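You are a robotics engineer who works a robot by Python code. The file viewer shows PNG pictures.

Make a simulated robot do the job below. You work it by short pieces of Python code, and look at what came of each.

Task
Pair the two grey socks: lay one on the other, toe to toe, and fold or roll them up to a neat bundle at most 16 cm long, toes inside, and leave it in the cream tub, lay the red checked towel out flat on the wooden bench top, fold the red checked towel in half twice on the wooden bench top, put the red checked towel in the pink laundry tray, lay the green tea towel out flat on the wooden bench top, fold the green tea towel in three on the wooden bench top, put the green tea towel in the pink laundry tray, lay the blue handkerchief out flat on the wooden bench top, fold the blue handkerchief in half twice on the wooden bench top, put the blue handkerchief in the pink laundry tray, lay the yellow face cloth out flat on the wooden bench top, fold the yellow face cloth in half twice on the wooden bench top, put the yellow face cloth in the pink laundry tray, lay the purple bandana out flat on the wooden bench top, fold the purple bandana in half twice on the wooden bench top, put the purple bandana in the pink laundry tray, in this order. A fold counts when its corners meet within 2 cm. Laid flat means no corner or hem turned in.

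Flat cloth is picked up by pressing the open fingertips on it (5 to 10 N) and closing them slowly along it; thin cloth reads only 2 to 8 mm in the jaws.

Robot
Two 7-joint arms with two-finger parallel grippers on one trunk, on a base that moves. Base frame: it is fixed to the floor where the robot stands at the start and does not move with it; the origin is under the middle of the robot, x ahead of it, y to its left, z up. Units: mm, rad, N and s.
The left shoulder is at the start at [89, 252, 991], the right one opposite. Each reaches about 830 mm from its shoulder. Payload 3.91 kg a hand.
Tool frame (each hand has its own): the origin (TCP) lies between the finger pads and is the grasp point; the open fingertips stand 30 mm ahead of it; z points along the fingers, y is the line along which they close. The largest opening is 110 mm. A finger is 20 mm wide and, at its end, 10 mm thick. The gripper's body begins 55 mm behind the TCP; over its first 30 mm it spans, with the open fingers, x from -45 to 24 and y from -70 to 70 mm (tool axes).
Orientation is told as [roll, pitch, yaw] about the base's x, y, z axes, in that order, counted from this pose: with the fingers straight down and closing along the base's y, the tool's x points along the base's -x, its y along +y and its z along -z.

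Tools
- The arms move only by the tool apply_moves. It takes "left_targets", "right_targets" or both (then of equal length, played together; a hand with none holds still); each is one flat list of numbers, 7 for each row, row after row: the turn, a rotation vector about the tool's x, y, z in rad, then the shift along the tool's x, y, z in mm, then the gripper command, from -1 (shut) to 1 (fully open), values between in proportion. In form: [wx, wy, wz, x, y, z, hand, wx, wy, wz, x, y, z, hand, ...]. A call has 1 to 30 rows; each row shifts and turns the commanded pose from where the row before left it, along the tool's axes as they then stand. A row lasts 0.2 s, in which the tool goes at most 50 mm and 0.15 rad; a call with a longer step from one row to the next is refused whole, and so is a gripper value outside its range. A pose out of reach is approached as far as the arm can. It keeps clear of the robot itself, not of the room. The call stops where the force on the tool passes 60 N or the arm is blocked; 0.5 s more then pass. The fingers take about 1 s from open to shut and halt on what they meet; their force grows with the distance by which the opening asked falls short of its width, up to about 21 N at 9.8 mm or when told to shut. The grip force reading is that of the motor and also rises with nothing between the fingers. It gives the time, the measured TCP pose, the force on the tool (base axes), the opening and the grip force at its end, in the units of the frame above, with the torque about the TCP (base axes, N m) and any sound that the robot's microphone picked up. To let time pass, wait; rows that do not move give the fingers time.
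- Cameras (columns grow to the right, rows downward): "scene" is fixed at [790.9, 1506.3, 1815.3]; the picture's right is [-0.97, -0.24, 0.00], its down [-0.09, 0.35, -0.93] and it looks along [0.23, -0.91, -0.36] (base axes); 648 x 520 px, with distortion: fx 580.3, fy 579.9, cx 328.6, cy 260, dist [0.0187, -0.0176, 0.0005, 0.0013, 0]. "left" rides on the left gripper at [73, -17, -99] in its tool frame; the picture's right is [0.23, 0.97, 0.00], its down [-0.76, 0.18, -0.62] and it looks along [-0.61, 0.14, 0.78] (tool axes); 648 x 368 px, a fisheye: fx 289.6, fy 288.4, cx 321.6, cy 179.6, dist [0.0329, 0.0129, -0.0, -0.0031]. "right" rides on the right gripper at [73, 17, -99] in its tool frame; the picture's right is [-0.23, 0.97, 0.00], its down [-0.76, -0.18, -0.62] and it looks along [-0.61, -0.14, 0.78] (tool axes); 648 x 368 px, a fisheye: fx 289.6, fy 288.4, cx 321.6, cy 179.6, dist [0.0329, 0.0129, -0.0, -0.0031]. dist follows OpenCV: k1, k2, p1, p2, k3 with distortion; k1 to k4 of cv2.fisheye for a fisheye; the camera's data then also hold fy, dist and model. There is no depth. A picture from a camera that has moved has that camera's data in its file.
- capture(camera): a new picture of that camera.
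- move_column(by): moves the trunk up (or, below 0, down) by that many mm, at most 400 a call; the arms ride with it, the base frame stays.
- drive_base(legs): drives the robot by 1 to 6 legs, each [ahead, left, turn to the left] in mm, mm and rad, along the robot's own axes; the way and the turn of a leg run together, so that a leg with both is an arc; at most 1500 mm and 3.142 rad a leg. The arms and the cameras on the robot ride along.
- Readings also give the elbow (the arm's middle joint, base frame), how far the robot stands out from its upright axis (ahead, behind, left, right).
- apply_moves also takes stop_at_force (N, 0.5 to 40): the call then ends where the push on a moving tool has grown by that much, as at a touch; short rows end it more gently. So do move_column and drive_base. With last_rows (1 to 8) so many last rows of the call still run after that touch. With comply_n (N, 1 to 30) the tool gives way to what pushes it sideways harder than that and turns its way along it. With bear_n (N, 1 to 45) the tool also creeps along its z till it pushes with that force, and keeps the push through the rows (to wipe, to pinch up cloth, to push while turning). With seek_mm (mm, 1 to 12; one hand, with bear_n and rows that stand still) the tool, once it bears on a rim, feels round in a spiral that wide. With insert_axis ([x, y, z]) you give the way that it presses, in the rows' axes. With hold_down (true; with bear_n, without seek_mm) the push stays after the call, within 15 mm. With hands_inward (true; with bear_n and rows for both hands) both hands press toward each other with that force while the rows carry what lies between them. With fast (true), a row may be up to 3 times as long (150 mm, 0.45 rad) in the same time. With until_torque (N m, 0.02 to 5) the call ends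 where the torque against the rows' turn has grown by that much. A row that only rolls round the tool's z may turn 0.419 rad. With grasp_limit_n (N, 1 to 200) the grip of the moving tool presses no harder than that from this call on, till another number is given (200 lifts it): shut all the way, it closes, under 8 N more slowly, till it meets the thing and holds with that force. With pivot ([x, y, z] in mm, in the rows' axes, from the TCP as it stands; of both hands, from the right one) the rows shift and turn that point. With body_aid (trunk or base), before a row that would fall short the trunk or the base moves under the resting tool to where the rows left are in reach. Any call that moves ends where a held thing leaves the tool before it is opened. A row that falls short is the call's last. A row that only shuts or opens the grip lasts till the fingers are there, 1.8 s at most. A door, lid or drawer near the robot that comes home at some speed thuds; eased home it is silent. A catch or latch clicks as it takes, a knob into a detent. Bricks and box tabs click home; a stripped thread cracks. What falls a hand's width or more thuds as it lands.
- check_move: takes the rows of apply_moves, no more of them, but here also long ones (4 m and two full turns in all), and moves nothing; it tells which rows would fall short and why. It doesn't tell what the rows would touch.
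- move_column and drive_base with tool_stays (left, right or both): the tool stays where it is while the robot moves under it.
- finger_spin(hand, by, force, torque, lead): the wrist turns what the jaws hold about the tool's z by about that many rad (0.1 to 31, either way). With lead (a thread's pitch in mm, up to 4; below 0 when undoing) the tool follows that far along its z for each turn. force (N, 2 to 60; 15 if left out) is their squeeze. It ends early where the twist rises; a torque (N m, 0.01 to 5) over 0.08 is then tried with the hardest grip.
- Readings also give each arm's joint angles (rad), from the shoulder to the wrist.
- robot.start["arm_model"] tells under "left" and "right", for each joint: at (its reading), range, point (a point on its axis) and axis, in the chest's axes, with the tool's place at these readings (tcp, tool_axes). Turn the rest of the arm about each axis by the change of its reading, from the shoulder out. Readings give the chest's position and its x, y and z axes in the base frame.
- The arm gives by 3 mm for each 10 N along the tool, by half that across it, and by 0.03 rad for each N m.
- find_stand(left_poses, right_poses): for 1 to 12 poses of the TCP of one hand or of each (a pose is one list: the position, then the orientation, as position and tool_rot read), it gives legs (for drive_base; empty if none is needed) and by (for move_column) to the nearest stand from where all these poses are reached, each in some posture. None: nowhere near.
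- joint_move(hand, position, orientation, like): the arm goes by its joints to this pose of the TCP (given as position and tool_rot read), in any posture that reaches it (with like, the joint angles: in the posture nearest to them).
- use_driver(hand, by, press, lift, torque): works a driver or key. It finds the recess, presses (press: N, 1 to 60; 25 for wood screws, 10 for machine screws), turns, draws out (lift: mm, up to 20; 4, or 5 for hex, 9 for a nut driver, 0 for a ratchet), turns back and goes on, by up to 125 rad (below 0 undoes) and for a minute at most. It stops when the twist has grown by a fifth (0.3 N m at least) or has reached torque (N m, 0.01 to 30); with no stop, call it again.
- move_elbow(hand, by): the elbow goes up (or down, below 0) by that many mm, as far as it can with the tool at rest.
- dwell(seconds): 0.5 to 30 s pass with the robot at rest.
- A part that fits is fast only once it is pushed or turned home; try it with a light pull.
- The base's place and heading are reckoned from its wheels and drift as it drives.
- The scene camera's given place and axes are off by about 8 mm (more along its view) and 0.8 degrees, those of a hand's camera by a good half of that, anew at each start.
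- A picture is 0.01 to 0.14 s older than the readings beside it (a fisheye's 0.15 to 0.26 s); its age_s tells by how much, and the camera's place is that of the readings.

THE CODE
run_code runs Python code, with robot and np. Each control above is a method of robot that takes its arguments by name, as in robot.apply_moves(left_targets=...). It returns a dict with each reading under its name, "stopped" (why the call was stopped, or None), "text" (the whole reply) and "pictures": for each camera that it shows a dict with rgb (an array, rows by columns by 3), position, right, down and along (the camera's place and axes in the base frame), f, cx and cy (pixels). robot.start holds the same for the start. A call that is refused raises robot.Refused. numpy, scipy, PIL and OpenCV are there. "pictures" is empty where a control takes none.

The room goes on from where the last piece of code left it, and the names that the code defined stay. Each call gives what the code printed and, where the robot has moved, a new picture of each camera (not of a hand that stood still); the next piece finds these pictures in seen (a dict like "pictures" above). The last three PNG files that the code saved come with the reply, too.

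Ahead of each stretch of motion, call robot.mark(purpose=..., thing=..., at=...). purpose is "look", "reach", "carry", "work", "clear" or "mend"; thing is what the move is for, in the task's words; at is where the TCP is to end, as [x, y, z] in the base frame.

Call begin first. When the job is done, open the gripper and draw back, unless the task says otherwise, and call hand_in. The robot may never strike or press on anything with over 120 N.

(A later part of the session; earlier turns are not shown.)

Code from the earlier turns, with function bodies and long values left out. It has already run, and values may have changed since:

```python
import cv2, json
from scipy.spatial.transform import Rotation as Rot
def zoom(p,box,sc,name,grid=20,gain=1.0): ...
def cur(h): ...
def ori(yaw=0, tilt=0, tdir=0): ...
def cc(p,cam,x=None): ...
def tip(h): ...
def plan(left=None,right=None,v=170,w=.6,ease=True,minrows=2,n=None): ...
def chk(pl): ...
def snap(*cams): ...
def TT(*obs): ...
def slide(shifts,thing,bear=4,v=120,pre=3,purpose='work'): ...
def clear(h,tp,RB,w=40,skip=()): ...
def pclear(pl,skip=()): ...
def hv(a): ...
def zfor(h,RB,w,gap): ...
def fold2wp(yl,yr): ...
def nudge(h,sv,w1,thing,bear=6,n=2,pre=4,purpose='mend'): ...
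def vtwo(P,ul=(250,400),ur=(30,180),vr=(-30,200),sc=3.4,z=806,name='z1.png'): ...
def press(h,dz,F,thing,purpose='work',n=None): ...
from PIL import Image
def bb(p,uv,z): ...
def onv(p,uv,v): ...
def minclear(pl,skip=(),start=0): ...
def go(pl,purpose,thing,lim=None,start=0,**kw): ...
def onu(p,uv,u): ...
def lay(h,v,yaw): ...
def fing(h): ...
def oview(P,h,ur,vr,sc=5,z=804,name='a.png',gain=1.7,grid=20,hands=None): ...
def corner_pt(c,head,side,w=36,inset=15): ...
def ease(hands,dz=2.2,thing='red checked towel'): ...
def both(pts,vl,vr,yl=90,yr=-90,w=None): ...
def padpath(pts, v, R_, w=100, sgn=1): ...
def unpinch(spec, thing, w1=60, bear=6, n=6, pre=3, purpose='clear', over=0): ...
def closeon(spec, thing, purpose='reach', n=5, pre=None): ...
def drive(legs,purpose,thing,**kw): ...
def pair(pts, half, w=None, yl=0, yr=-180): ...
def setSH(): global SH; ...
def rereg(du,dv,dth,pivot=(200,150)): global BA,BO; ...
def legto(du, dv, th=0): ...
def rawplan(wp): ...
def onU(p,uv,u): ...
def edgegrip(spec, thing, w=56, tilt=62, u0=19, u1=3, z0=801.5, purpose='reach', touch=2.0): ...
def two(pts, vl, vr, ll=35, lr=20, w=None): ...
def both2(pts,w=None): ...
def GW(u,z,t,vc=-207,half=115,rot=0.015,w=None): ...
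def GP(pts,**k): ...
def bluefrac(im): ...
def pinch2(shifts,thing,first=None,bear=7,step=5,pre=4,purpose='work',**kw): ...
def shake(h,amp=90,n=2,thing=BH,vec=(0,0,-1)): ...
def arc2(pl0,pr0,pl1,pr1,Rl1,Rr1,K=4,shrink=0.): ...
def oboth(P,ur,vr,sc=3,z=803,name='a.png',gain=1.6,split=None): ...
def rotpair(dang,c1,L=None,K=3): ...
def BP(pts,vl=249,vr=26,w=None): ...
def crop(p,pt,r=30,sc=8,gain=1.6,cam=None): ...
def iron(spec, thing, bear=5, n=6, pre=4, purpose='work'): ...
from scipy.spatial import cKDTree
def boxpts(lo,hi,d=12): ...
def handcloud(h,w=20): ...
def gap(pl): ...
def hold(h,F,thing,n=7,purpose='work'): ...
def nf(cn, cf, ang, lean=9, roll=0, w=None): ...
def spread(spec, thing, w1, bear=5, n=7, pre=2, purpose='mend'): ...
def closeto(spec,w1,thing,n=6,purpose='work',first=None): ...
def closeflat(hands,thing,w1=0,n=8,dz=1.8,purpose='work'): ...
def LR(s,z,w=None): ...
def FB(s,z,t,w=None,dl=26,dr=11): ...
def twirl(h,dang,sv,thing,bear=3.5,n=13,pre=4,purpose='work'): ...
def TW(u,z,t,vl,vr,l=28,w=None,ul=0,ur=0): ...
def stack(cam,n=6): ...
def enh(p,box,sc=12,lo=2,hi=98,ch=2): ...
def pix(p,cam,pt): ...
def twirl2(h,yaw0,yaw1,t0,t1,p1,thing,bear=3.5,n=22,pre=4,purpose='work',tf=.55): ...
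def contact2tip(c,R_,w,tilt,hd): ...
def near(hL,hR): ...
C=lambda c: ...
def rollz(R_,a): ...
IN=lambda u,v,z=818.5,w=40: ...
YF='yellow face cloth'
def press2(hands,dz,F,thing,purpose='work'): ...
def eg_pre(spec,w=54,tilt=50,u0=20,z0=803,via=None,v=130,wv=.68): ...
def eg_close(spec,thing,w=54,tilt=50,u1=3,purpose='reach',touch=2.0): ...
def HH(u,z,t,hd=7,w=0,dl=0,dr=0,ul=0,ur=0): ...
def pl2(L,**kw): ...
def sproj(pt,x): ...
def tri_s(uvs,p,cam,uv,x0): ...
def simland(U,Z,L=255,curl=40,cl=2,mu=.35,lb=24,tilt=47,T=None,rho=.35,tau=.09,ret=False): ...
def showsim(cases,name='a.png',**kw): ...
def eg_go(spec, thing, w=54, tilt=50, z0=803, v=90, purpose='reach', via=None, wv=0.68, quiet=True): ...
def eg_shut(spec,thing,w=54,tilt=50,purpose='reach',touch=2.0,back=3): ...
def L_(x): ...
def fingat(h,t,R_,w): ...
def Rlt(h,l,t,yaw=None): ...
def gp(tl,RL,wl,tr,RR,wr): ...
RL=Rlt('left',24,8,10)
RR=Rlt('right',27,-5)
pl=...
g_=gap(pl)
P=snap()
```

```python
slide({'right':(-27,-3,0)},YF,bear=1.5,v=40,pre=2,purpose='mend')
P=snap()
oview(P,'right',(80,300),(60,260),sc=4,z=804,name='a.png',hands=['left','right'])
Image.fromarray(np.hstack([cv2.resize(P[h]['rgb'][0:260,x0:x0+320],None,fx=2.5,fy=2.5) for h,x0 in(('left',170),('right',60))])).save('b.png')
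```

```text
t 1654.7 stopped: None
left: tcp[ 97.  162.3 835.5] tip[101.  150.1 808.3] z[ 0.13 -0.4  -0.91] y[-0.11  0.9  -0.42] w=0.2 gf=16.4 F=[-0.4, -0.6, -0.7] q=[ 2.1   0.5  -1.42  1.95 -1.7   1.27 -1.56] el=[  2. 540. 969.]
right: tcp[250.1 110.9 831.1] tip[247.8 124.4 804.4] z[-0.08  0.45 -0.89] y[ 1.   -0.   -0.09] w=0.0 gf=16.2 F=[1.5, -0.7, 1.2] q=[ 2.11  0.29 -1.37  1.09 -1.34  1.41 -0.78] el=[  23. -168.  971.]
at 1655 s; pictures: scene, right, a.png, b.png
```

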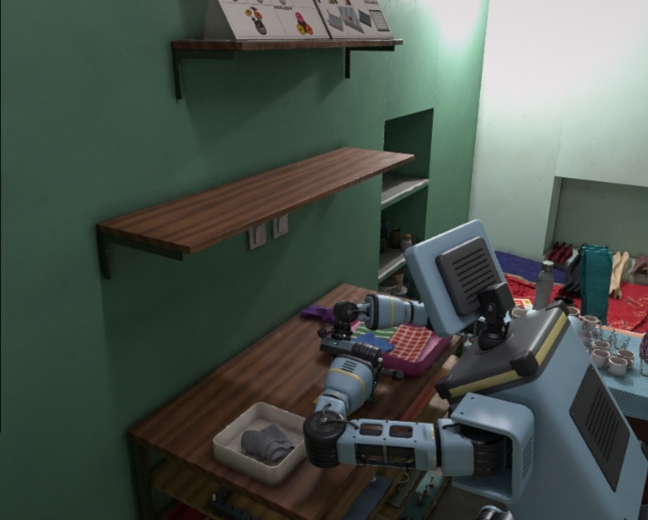

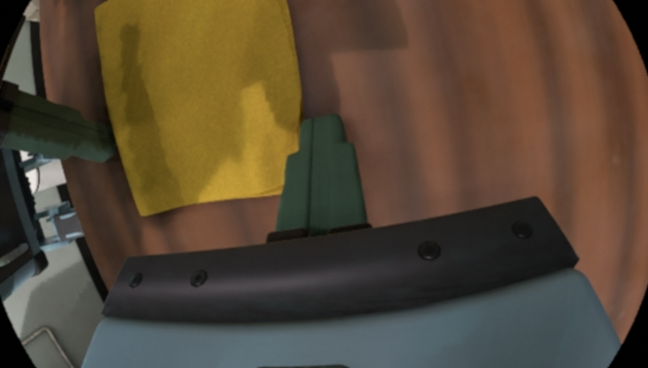

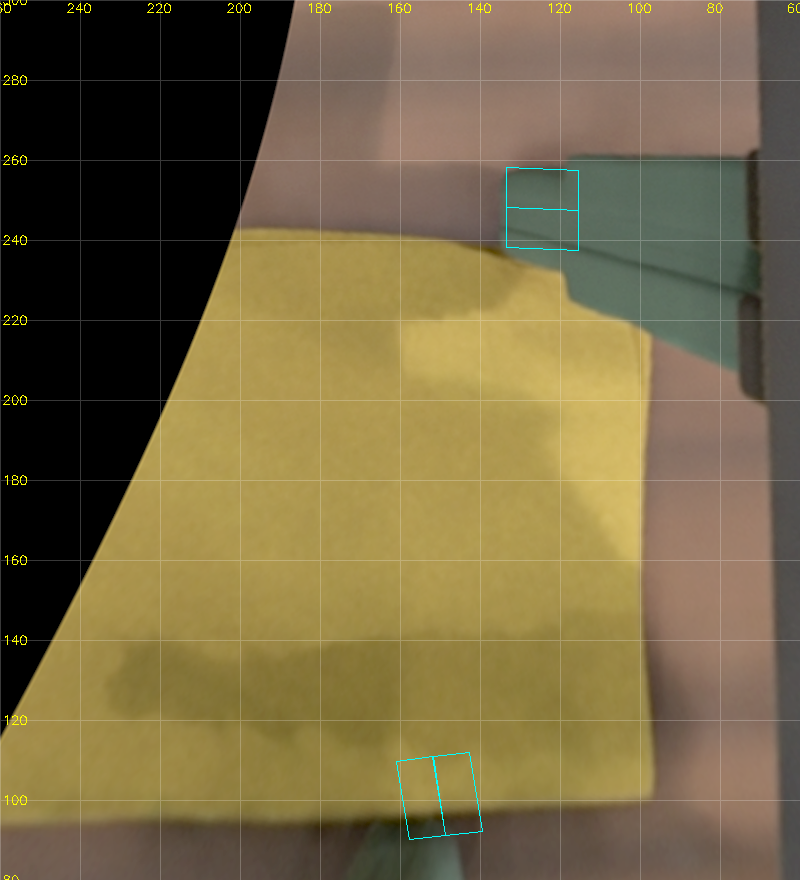

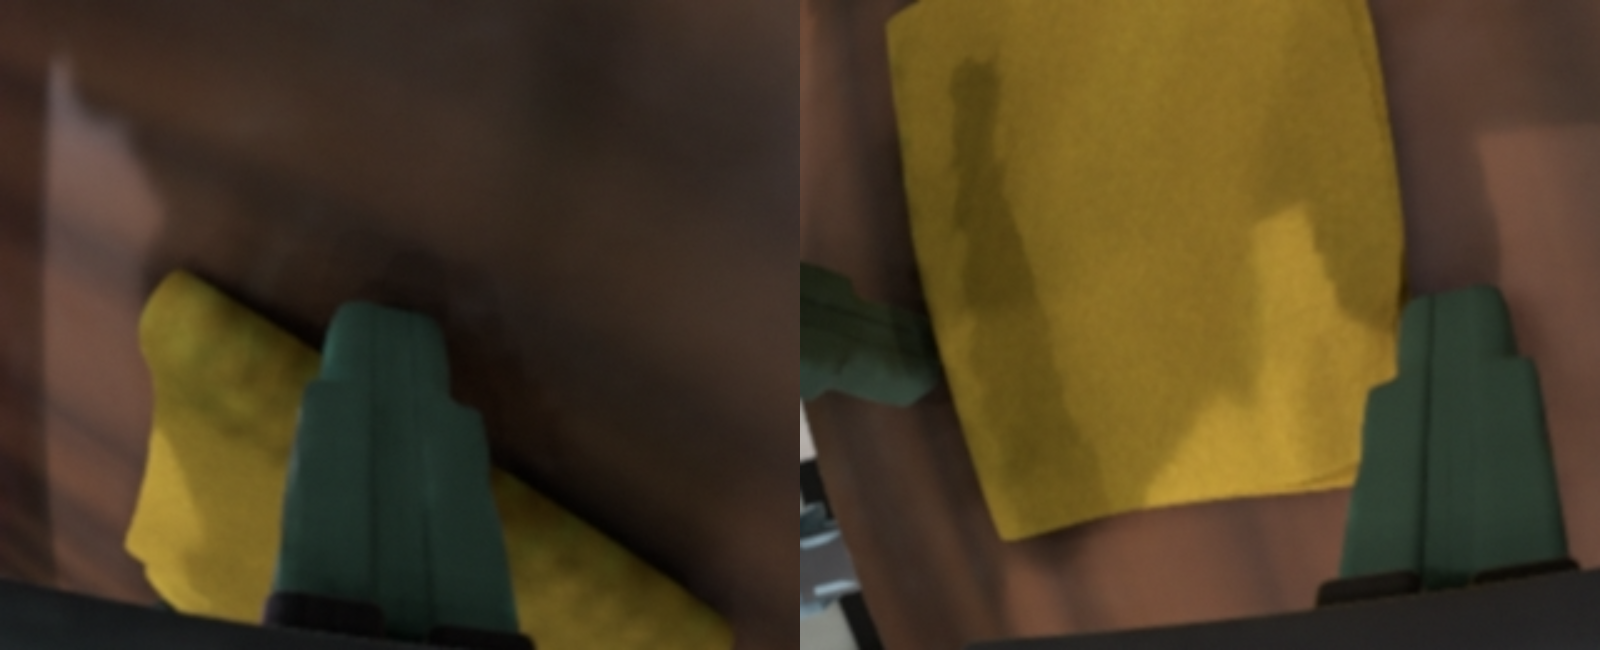

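```python
pL=stack('left',5);pR=stack('right',5)
for q in(pL,pR): q['rgb']=q['rgb'].astype(np.uint8)
zoom(pL,(200,90,300,260),6,'a.png',gain=2,grid=10);zoom(pR,(230,110,320,220),9,'b.png',gain=1.8,grid=10)
for uv in [(220,218),(228,226),(238,243)]: print([L_(bb(cc(pL,'left'),uv,z)) for z in (803,807,811)])
print(TT((pL,'left',(229,118)),(pR,'right',(144,215))),TT((pL,'left',(240,108)),(pR,'right',(144,215))))
```

```text
[[229, 93, 803], [222, 96, 807], [215, 98, 811]]
[[233, 102, 803], [225, 105, 807], [218, 107, 811]]
[[249, 115, 803], [241, 117, 807], [233, 119, 811]]
(array([114.,  98., 812.]), [1.1, 1.1]) (array([109.,  98., 807.]), [0.6, 0.6])
at 1655 s; pictures: a.png, b.png
```

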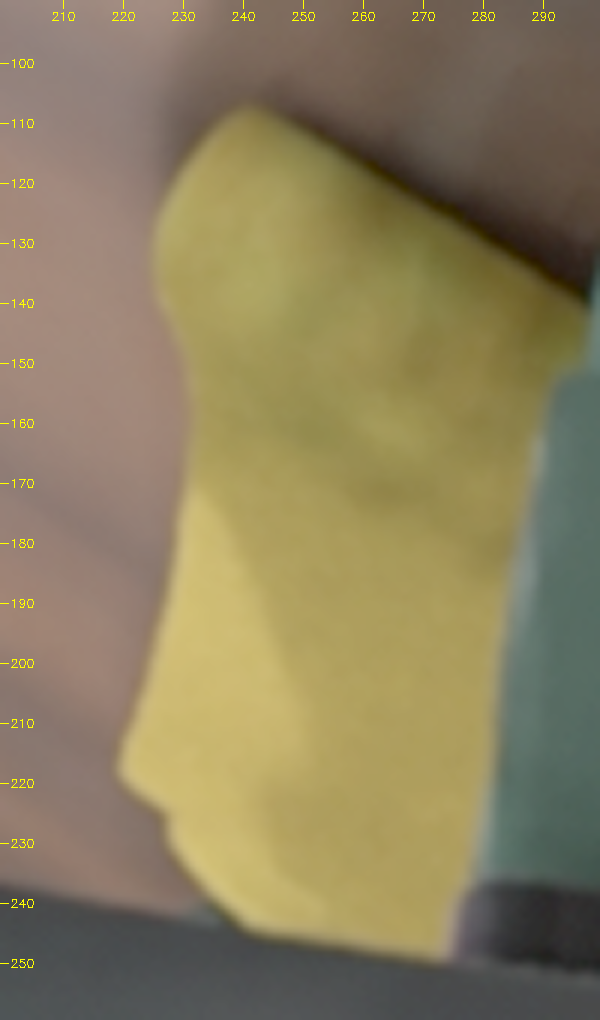

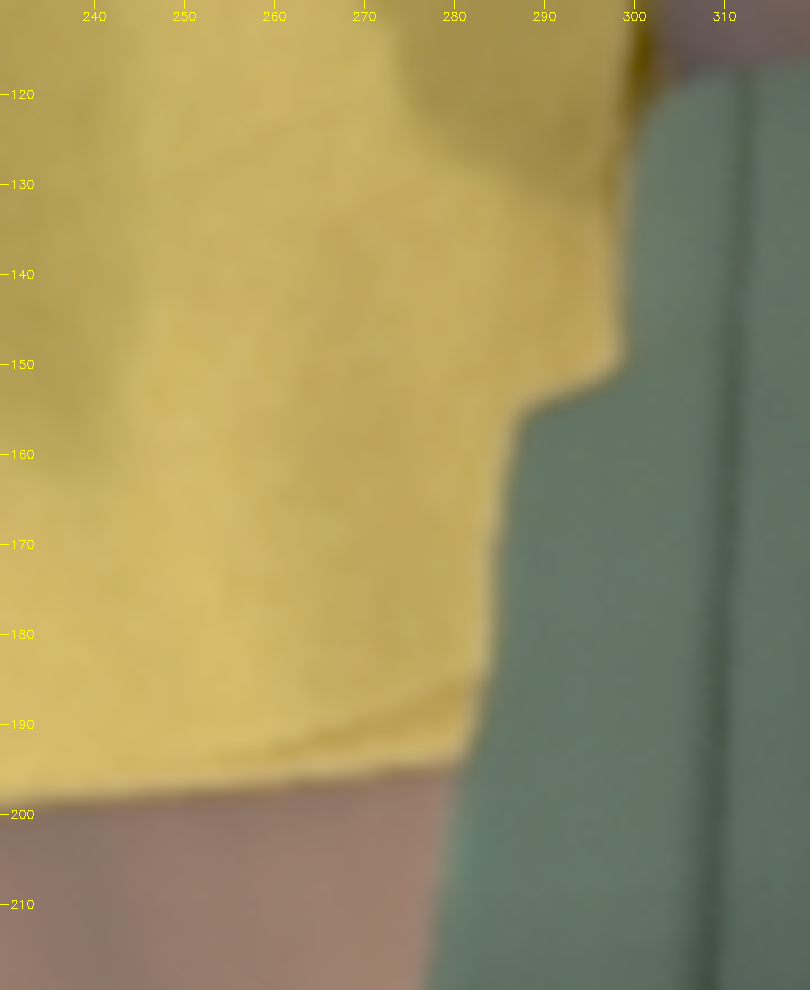

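```python
RL=Rlt('left',26,20,4);RR=Rlt('right',27,-2)
pl=plan(left=[((101,148,830),None,0),((146,128,828),RL,0)],right=[((258,124,812),None,0),((264,124,824),RR,0)],v=90,w=.7)
g_=gap(pl);print(g_);assert min(g_)>12
go(pl,'mend',YF)
P=snap()
oview(P,'right',(80,300),(60,260),sc=4,z=804,name='a.png',hands=['left','right'])
Image.fromarray(np.hstack([cv2.resize(P[h]['rgb'][0:260,x0:x0+320],None,fx=2.5,fy=2.5) for h,x0 in(('left',170),('right',60))])).save('b.png')
```

```text
[56, 64, 67, 61, 49, 43]
{'l.reach': 415, 'l.ftip': 8.8, 'r.reach': 585, 'r.bench': 55, 'r.ftip': -0.2}
rows 6
t 1656.3 stopped: None
left: tcp[134.6 142.3 853.1] tip[143.9 129.1 827.9] z[ 0.31 -0.44 -0.84] y[ 0.08  0.89 -0.44] w=0.2 gf=16.7 F=[0.5, 0.4, -0.7] q=[ 2.12  0.45 -1.43  1.91 -1.88  1.2  -1.67] el=[  7. 525. 975.]
right: tcp[264.5 110.1 850.2] tip[263.5 123.8 823.5] z[-0.03  0.46 -0.89] y[ 1.    0.   -0.04] w=0.0 gf=16.4 F=[0.2, 0.3, 0.3] q=[ 2.14  0.28 -1.36  1.04 -1.35  1.41 -0.82] el=[  26. -162.  982.]
at 1656 s; pictures: scene, right, left, a.png, b.png
```

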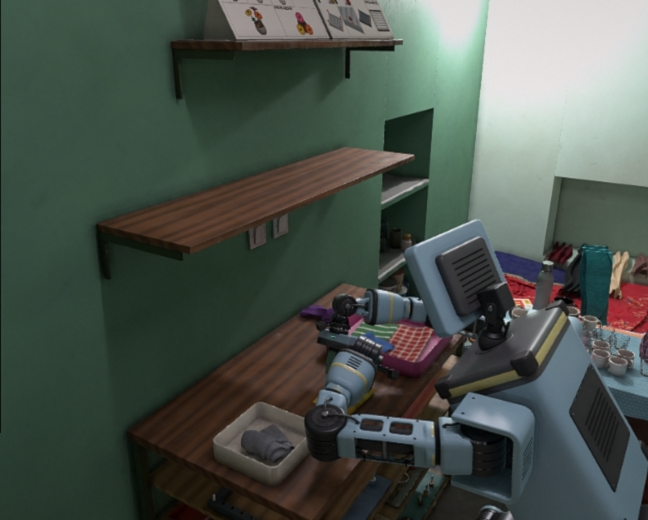

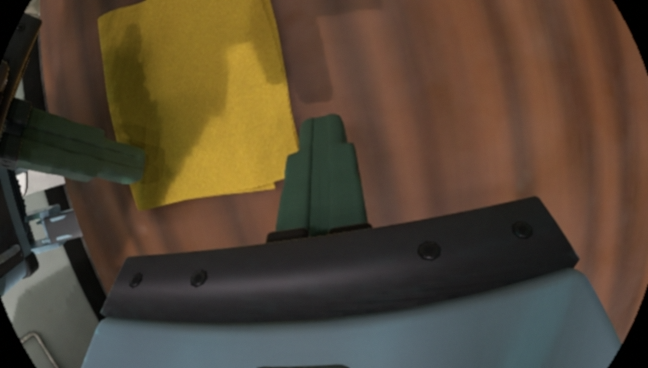

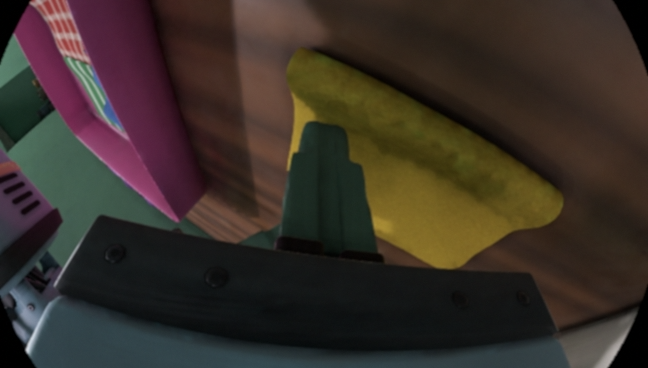

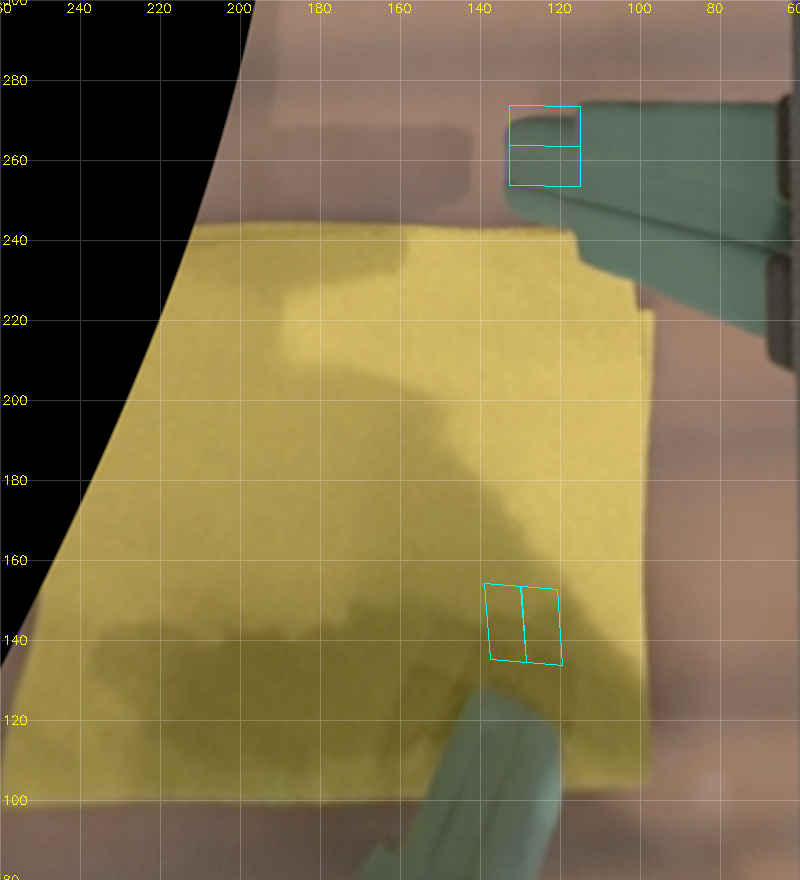

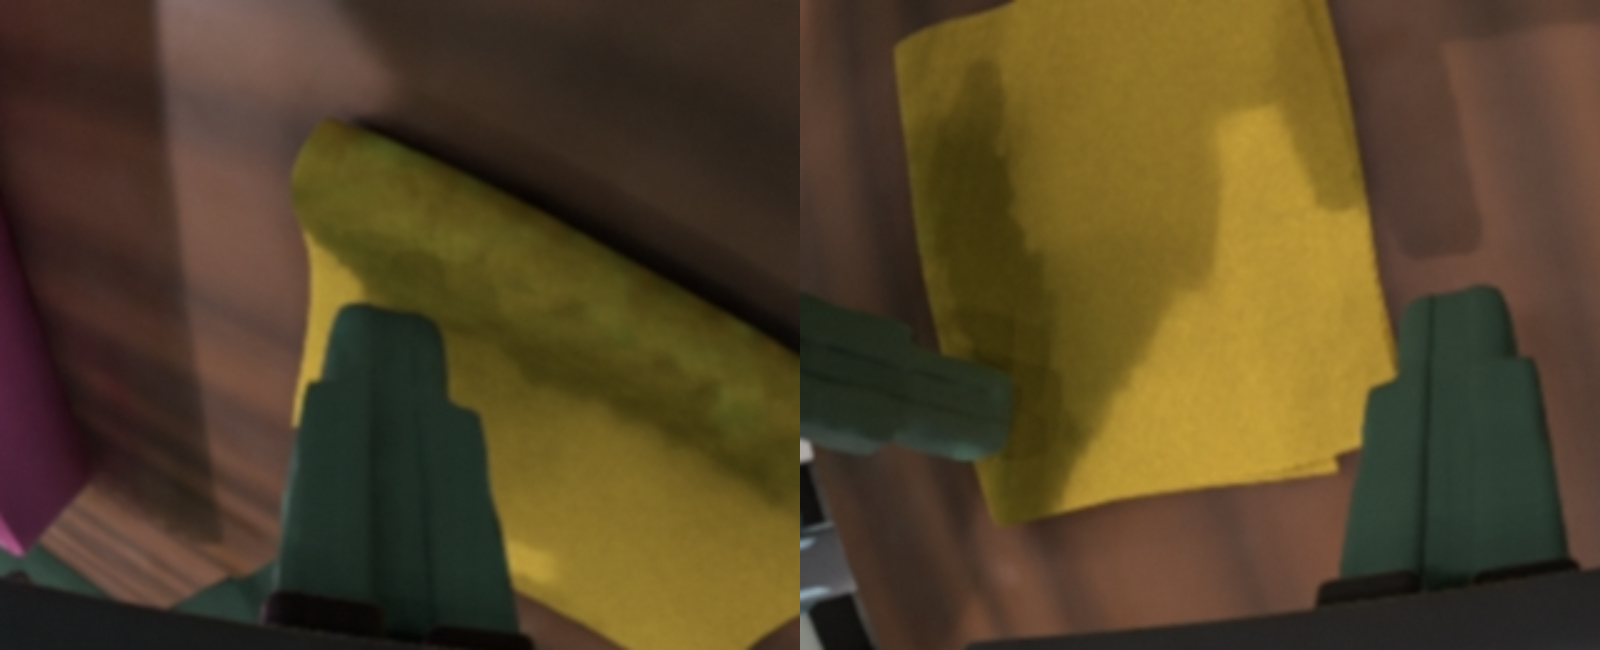

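```python
pl=plan(left=[((163,120,817),RL,0)],right=[((248,125,810),RR,0)],v=70,w=.7)
g_=gap(pl);print(g_);assert min(g_)>10
go(pl,'mend',YF,quiet=True)
press('left',9,3,YF,purpose='mend',n=3)
slide({'right':(-14,-2,0)},YF,bear=3,v=35,pre=4,purpose='mend')
P=snap()
oview(P,'right',(80,300),(60,260),sc=4,z=804,name='a.png',hands=['left','right'])
Image.fromarray(np.hstack([cv2.resize(P[h]['rgb'][0:260,x0:x0+320],None,fx=2.5,fy=2.5) for h,x0 in(('left',170),('right',60))])).save('b.png')
```

```text
[41, 28, 15, 12]
{'l.reach': 434, 'l.bench': 50, 'l.ftip': 8.5, 'r.reach': 578, 'r.ftip': 4.1}
t 1658.4 stopped: None
left: tcp[155.1 133.2 834.9] tip[164.1 120.  809.5] z[ 0.3  -0.44 -0.85] y[ 0.09  0.9  -0.43] w=0.2 gf=16.9 F=[0.7, 1.4, 2.4] q=[ 2.09  0.41 -1.44  1.81 -1.88  1.16 -1.74] el=[ 11. 511. 962.]
right: tcp[247.8 112.4 836.3] tip[246.9 125.9 809.6] z[-0.03  0.45 -0.89] y[ 1.    0.   -0.03] w=0.0 gf=16.8 F=[-0.7, 0.4, 0.2] q=[ 2.11  0.32 -1.37  1.15 -1.37  1.37 -0.76] el=[  26. -176.  975.]
t 1660.4 stopped: None
left: tcp[154.7 133.5 834.8] tip[163.8 120.3 809.4] z[ 0.3  -0.44 -0.85] y[ 0.09  0.9  -0.43] w=0.2 gf=16.4 F=[0.9, -0.6, 1.6] q=[ 2.09  0.41 -1.44  1.81 -1.88  1.16 -1.74] el=[ 12. 512. 968.]
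right: tcp[233.9 114.3 833.5] tip[233.1 127.8 806.8] z[-0.03  0.45 -0.89] y[ 1.    0.   -0.03] w=0.0 gf=16.2 F=[-0.2, -0.4, 3.8] q=[ 2.1   0.36 -1.38  1.24 -1.38  1.35 -0.71] el=[  23. -192.  970.]
at 1661 s; pictures: scene, right, left, a.png, b.png
```

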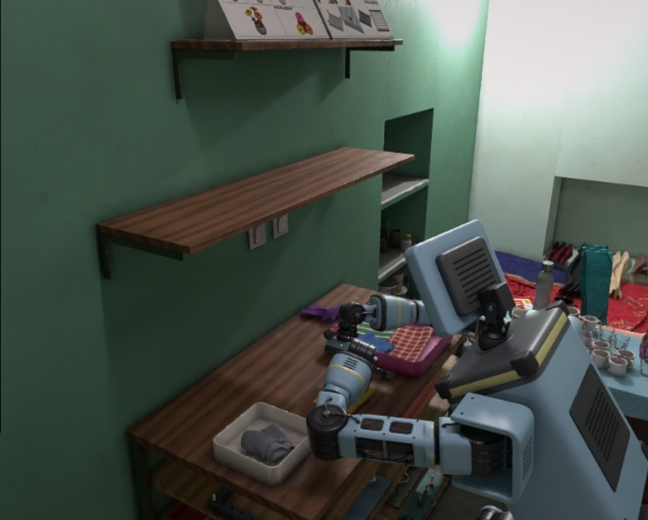

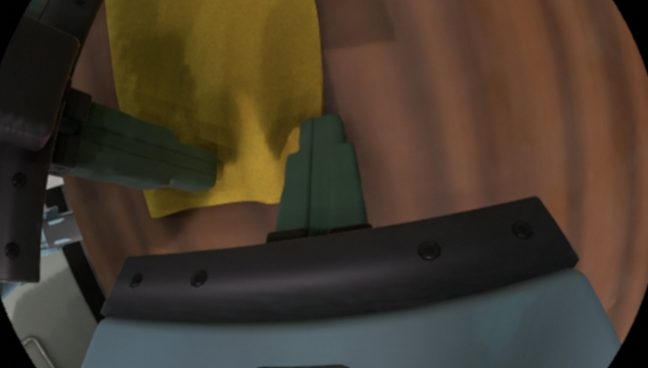

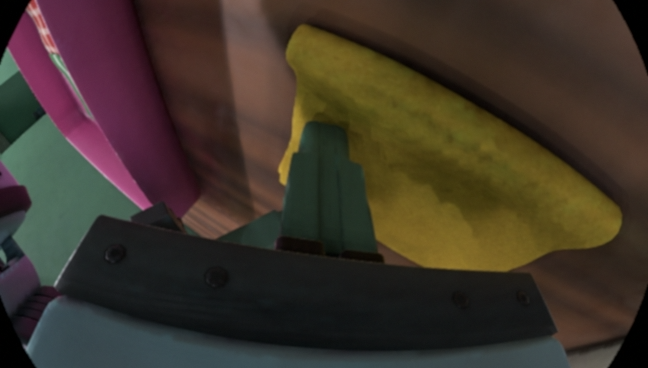

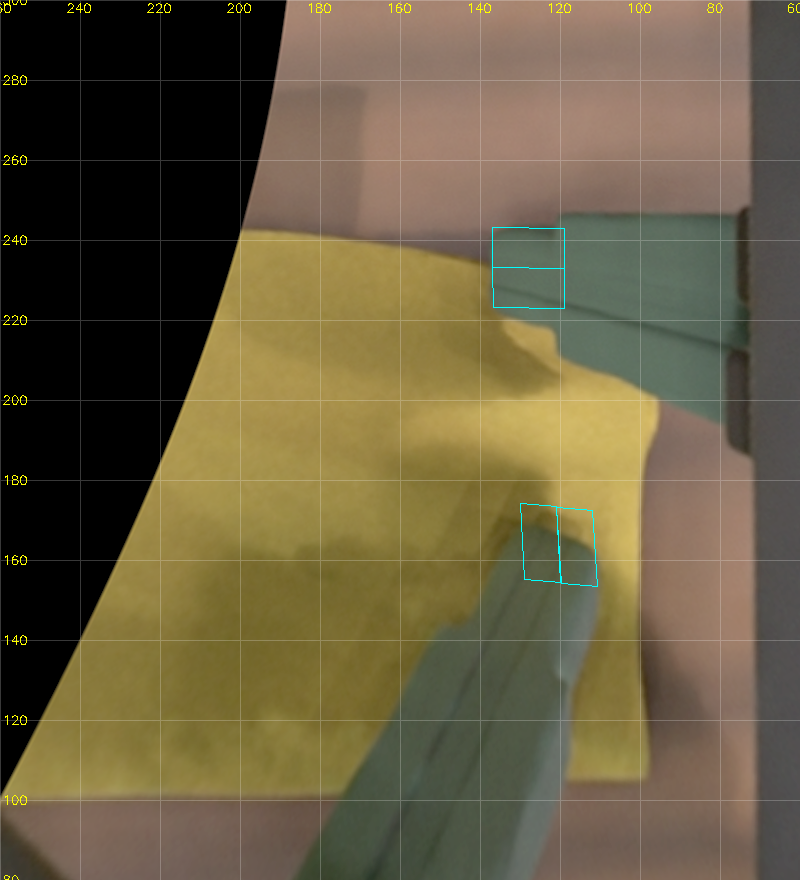

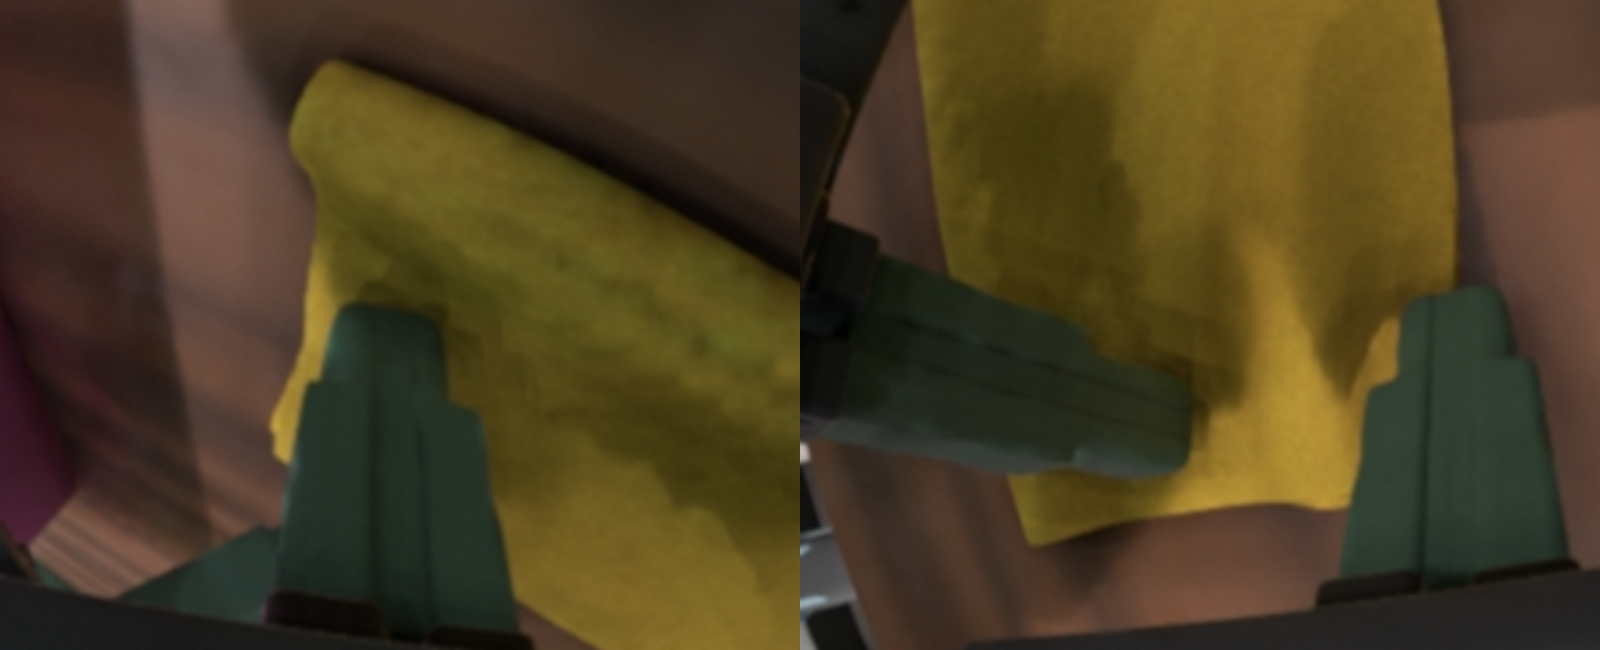

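```python
slide({'right':(-6,0,0)},YF,bear=4,v=20,pre=0,purpose='mend')
RL2=Rlt('left',33,30,0)
pl=plan(left=[((158,124,822),None,0),((165,134,836),RL2,0)],v=70,w=.6)
g_=gap(pl);print(g_)
go(pl,'mend',YF)
P=snap()
oview(P,'right',(80,300),(60,260),sc=4,z=804,name='a.png',hands=['left','right'])
Image.fromarray(np.hstack([cv2.resize(P[h]['rgb'][0:260,x0:x0+320],None,fx=2.5,fy=2.5) for h,x0 in(('left',170),('right',60))])).save('b.png')
```

```text
t 1661.4 stopped: None
left: tcp[154.7 133.5 834.8] tip[163.8 120.3 809.4] z[ 0.3  -0.44 -0.85] y[ 0.09  0.9  -0.43] w=0.2 gf=16.7 F=[0.6, -0.8, 2.8] q=[ 2.09  0.41 -1.44  1.81 -1.88  1.16 -1.74] el=[ 12. 512. 968.]
right: tcp[227.6 114.4 831.8] tip[226.7 128.1 805.1] z[-0.03  0.46 -0.89] y[ 1.    0.   -0.03] w=0.0 gf=16.5 F=[0.3, -0.2, 4.5] q=[ 2.1   0.37 -1.38  1.28 -1.39  1.34 -0.69] el=[  19. -194.  969.]
[5, 7, 24, 34, 36]
{'l.reach': 433, 'l.bench': 46, 'l.ftip': 4.8}
rows 5
t 1662.9 stopped: None
left: tcp[154.3 149.6 856.8] tip[167.  133.3 835.1] z[ 0.42 -0.54 -0.72] y[ 0.28  0.84 -0.47] w=0.2 gf=16.5 F=[0.4, -0.1, -0.4] q=[ 2.07  0.54 -1.42  1.96 -2.04  1.03 -1.8 ] el=[ -4. 551. 959.]
right: tcp[227.7 114.4 831.7] tip[226.8 128.1 805. ] z[-0.03  0.46 -0.89] y[ 1.    0.   -0.03] w=0.0 gf=17.0 F=[1.8, 0.2, 4.1] q=[ 2.1   0.37 -1.38  1.28 -1.39  1.34 -0.69] el=[  19. -194.  969.]
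at 1663 s; pictures: scene, right, left, a.png, b.png
```

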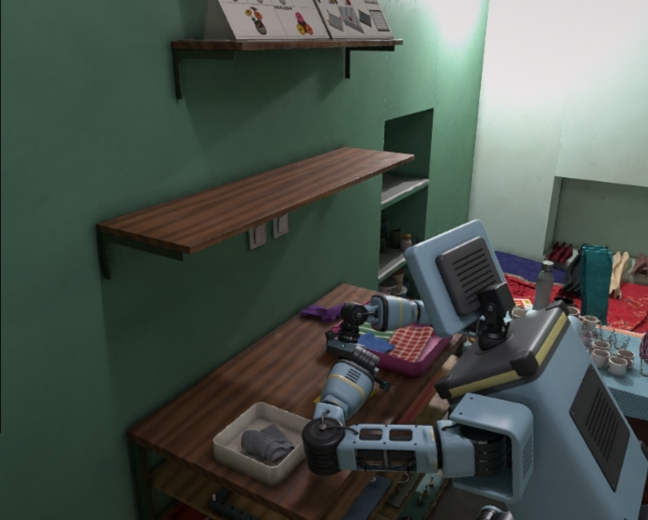

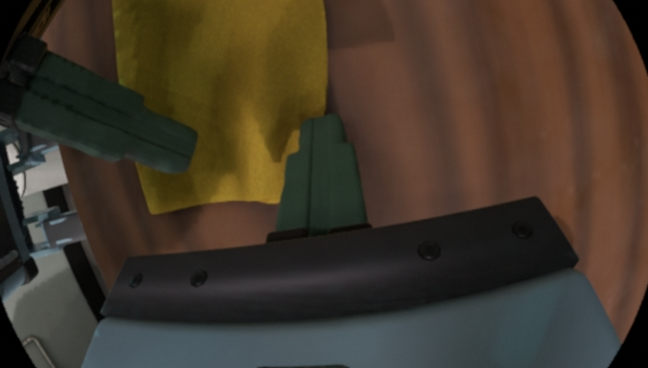

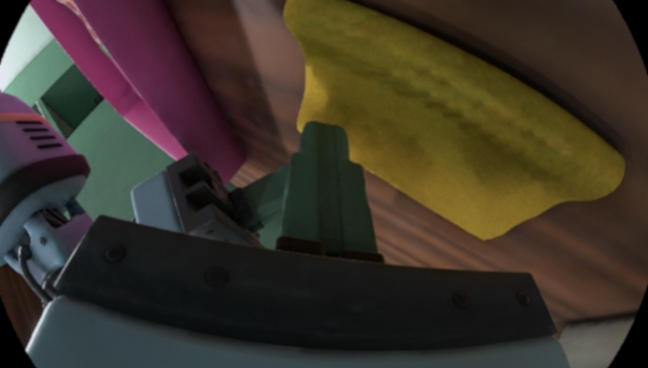

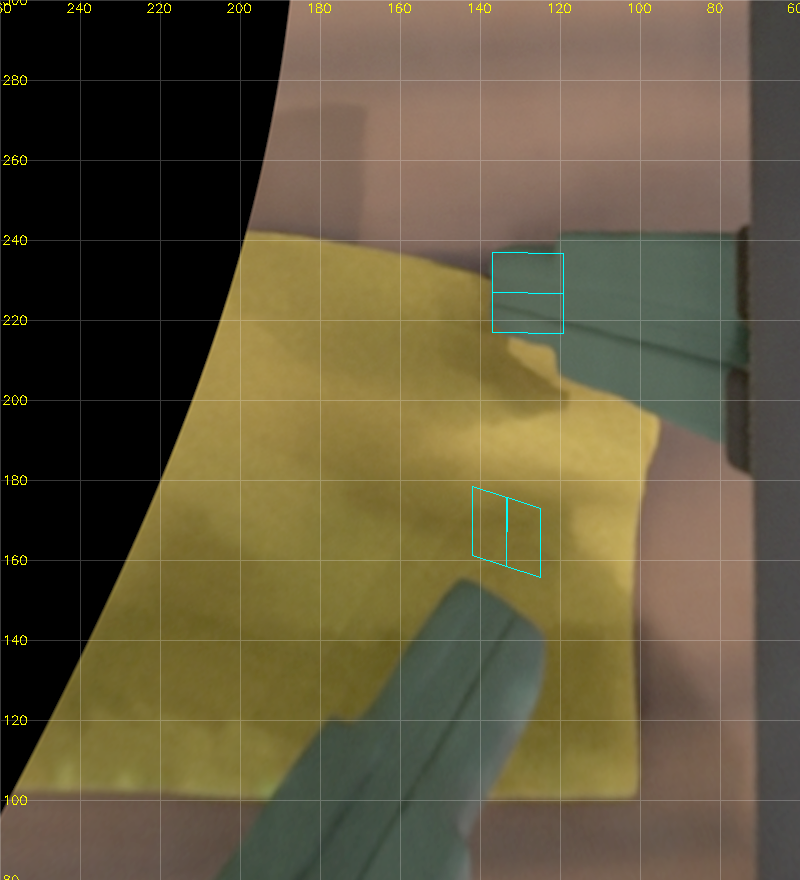

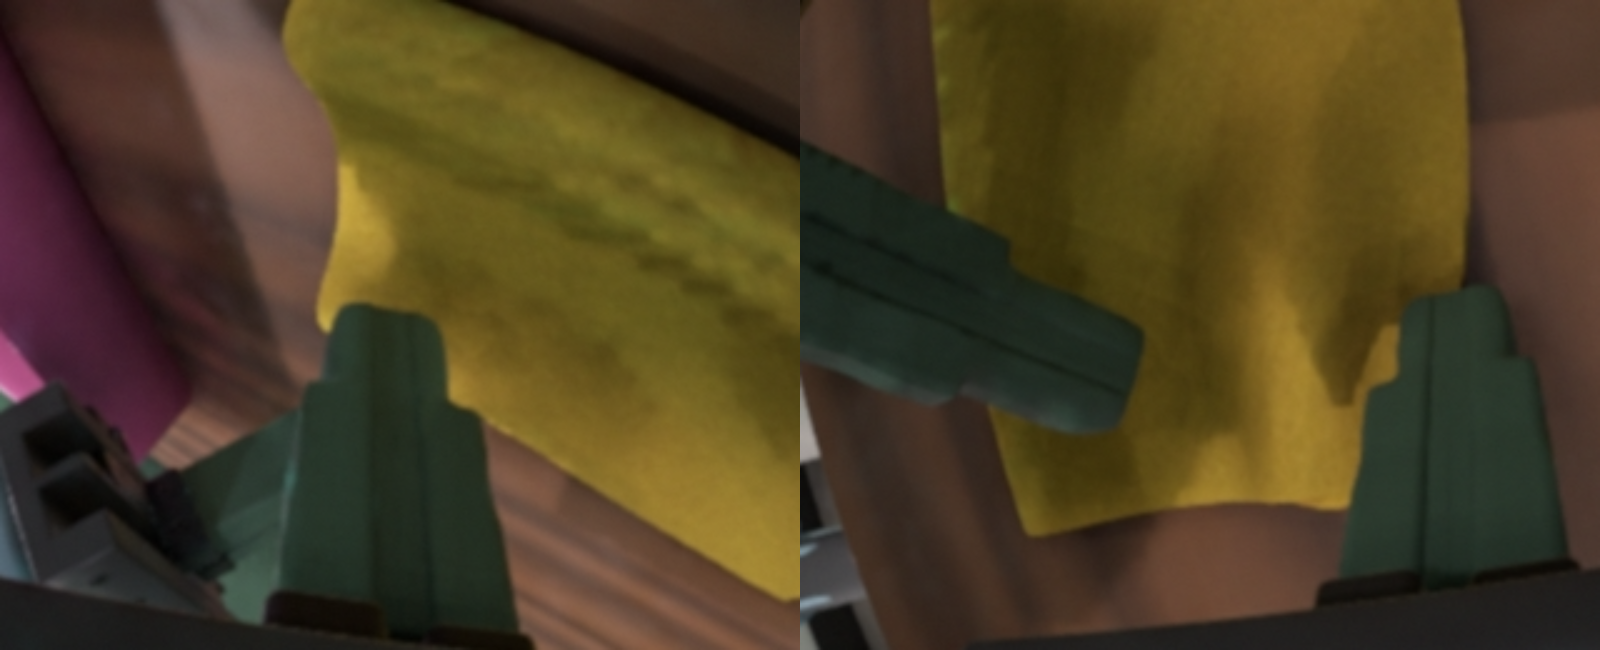

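```python
print(np.round(np.vstack(fing('left'))-tip('left'),1))
pl=plan(left=[((184,123,838),RL2,0),((197,118,833),RL2,0),((192,116,821),RL2,0),((172,115,819.5),RL2,0),((150,115,819.5),RL2,0)],v=55,w=.6)
g_=gap(pl);print(g_);assert min(g_)>=5
go(pl,'mend',YF)
P=snap()
oview(P,'right',(80,300),(60,260),sc=4,z=804,name='a.png',hands=['left','right'])
Image.fromarray(np.hstack([cv2.resize(P[h]['rgb'][0:260,x0:x0+320],None,fx=2.5,fy=2.5) for h,x0 in(('left',170),('right',60))])).save('b.png')
```

```text
[[  8.6  -0.1   5.1]
 [ -8.7  -0.1  -5. ]
 [-11.4  -8.5  -0.3]
 [  5.8  -8.5   9.8]
 [  8.7   0.1   5. ]
 [ -8.6   0.1  -5.1]
 [ -5.8   8.5  -9.8]
 [ 11.4   8.5   0.3]]
[33, 27, 16, 6, 5, 8, 16, 23, 28, 30]
{'l.reach': 433, 'l.bench': 35, 'l.ftip': 8.8}
rows 10
t 1665.2 stopped: None
left: tcp[136.8 132.3 841. ] tip[149.4 115.8 819.3] z[ 0.42 -0.55 -0.72] y[ 0.27  0.84 -0.48] w=0.2 gf=16.4 F=[-0.4, -0.2, 0.7] q=[ 2.04  0.5  -1.45  2.   -2.12  1.04 -1.71] el=[  1. 538. 953.]
right: tcp[227.6 114.3 831.7] tip[226.7 128.1 805. ] z[-0.03  0.46 -0.89] y[ 1.    0.   -0.03] w=0.0 gf=16.6 F=[2.0, -0.3, 4.4] q=[ 2.1   0.37 -1.38  1.28 -1.39  1.34 -0.69] el=[  19. -194.  969.]
at 1665 s; pictures: scene, left, a.png, b.png
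```

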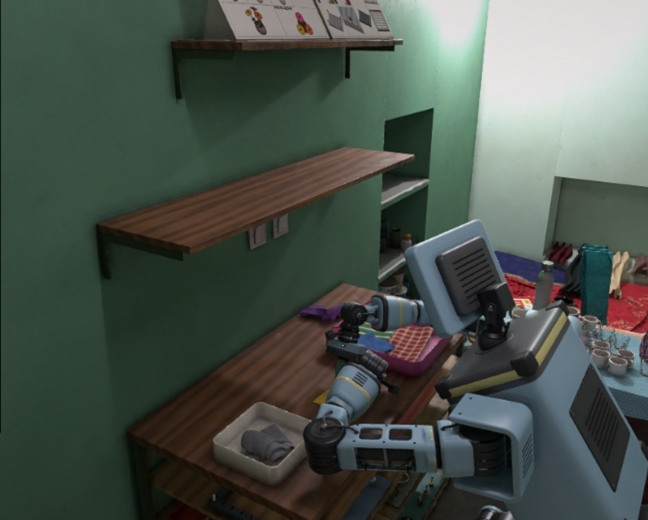

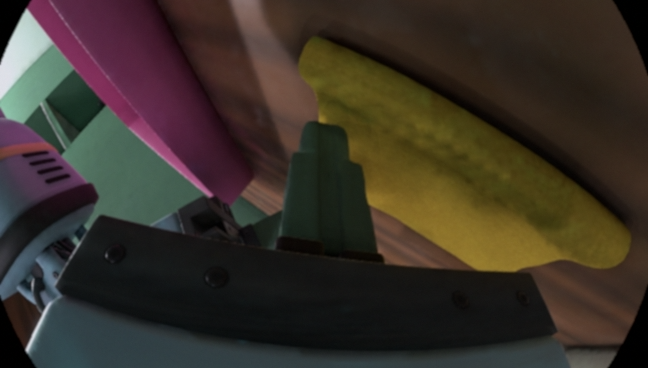

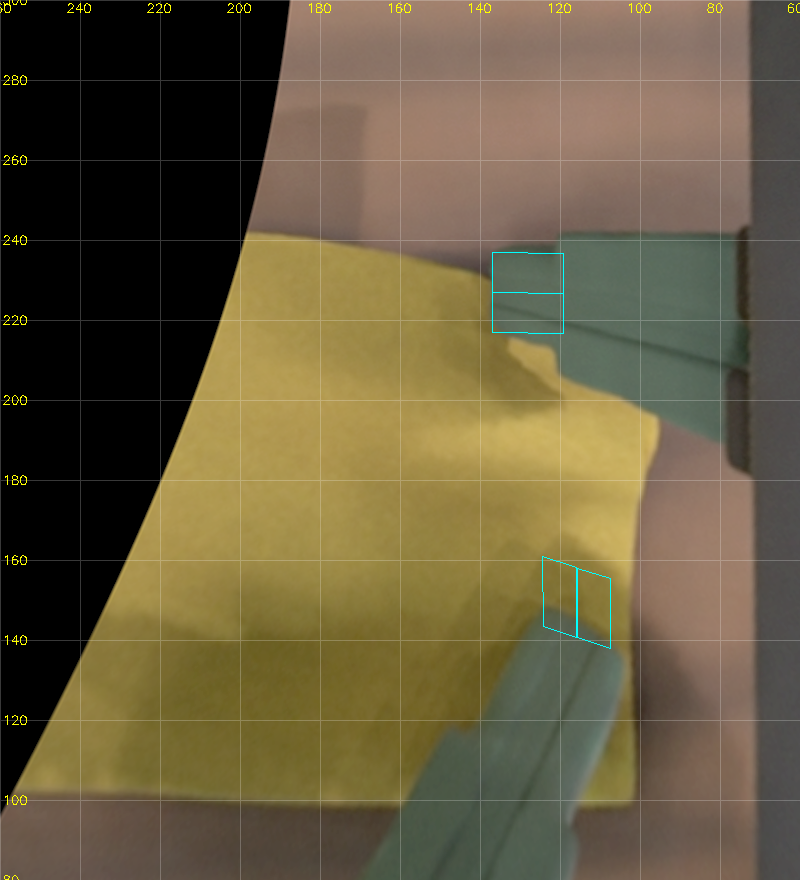

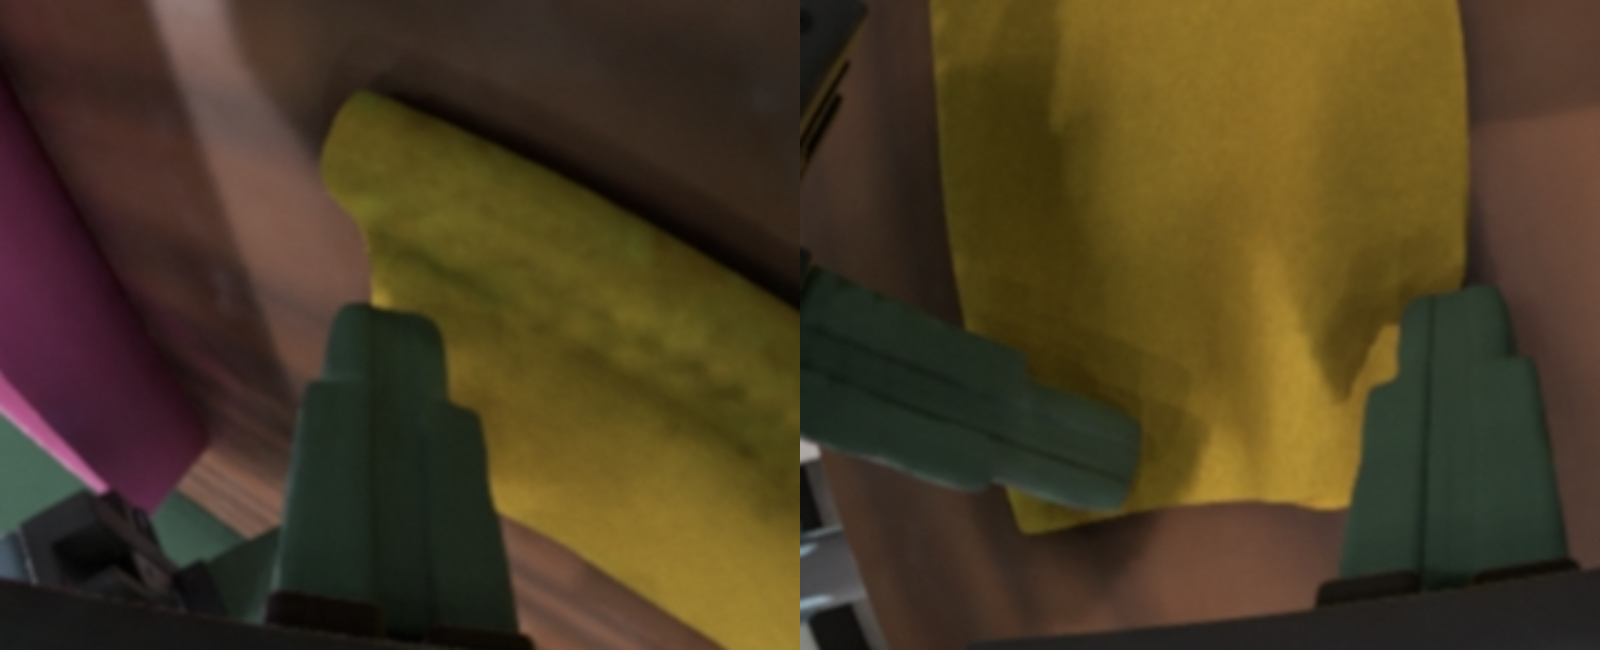

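```python
pl=plan(left=[((165,116,832),RL2,0),((196,116,838),RL2,0),((203.5,116,829),RL2,0),((198,116,821),RL2,0),((193,116,815.5),RL2,0)],v=55,w=.6)
g_=gap(pl);print(g_)
a_=[gp(p,R_,0,tip('right'),cur('right')[1],0) for p,R_ in zip(*pl['path']['left'][:2])];print(a_);assert min(a_)>=5
go(pl,'mend',YF,quiet=True)
press('left',7,3,YF,purpose='mend',n=2)
P=snap()
oview(P,'right',(80,300),(60,260),sc=4,z=804,name='a.png',hands=['left','right'])
Image.fromarray(np.hstack([cv2.resize(P[h]['rgb'][0:260,x0:x0+320],None,fx=2.5,fy=2.5) for h,x0 in(('left',170),('right',60))])).save('b.png')
```

```text
[30, 30, 24, 17, 9, 4, 4, 6, 6]
[30, 30, 24, 17, 16, 9, 9, 6, 6]
{'l.reach': 438, 'l.bench': 31, 'l.ftip': 4.8}
t 1668.5 stopped: stopped in row 2 (left hand): the force on the tool changed by as much as was asked; the commanded pose now lies on the row's line, as far along as the tool got
left: tcp[180.  131.7 833.9] tip[192.4 115.4 812. ] z[ 0.42 -0.54 -0.73] y[ 0.27  0.84 -0.47] w=0.2 gf=16.4 F=[-0.2, 0.2, 1.6] q=[ 2.04  0.46 -1.44  1.83 -2.05  0.98 -1.86] el=[  2. 524. 950.]
right: tcp[227.5 114.4 832.2] tip[226.6 128.1 805.5] z[-0.03  0.45 -0.89] y[ 1.    0.   -0.03] w=0.0 gf=16.5 F=[0.1, -0.7, 0.1] q=[ 2.1   0.37 -1.38  1.28 -1.39  1.34 -0.69] el=[  19. -194.  969.]
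at 1668 s; pictures: scene, left, a.png, b.png
```

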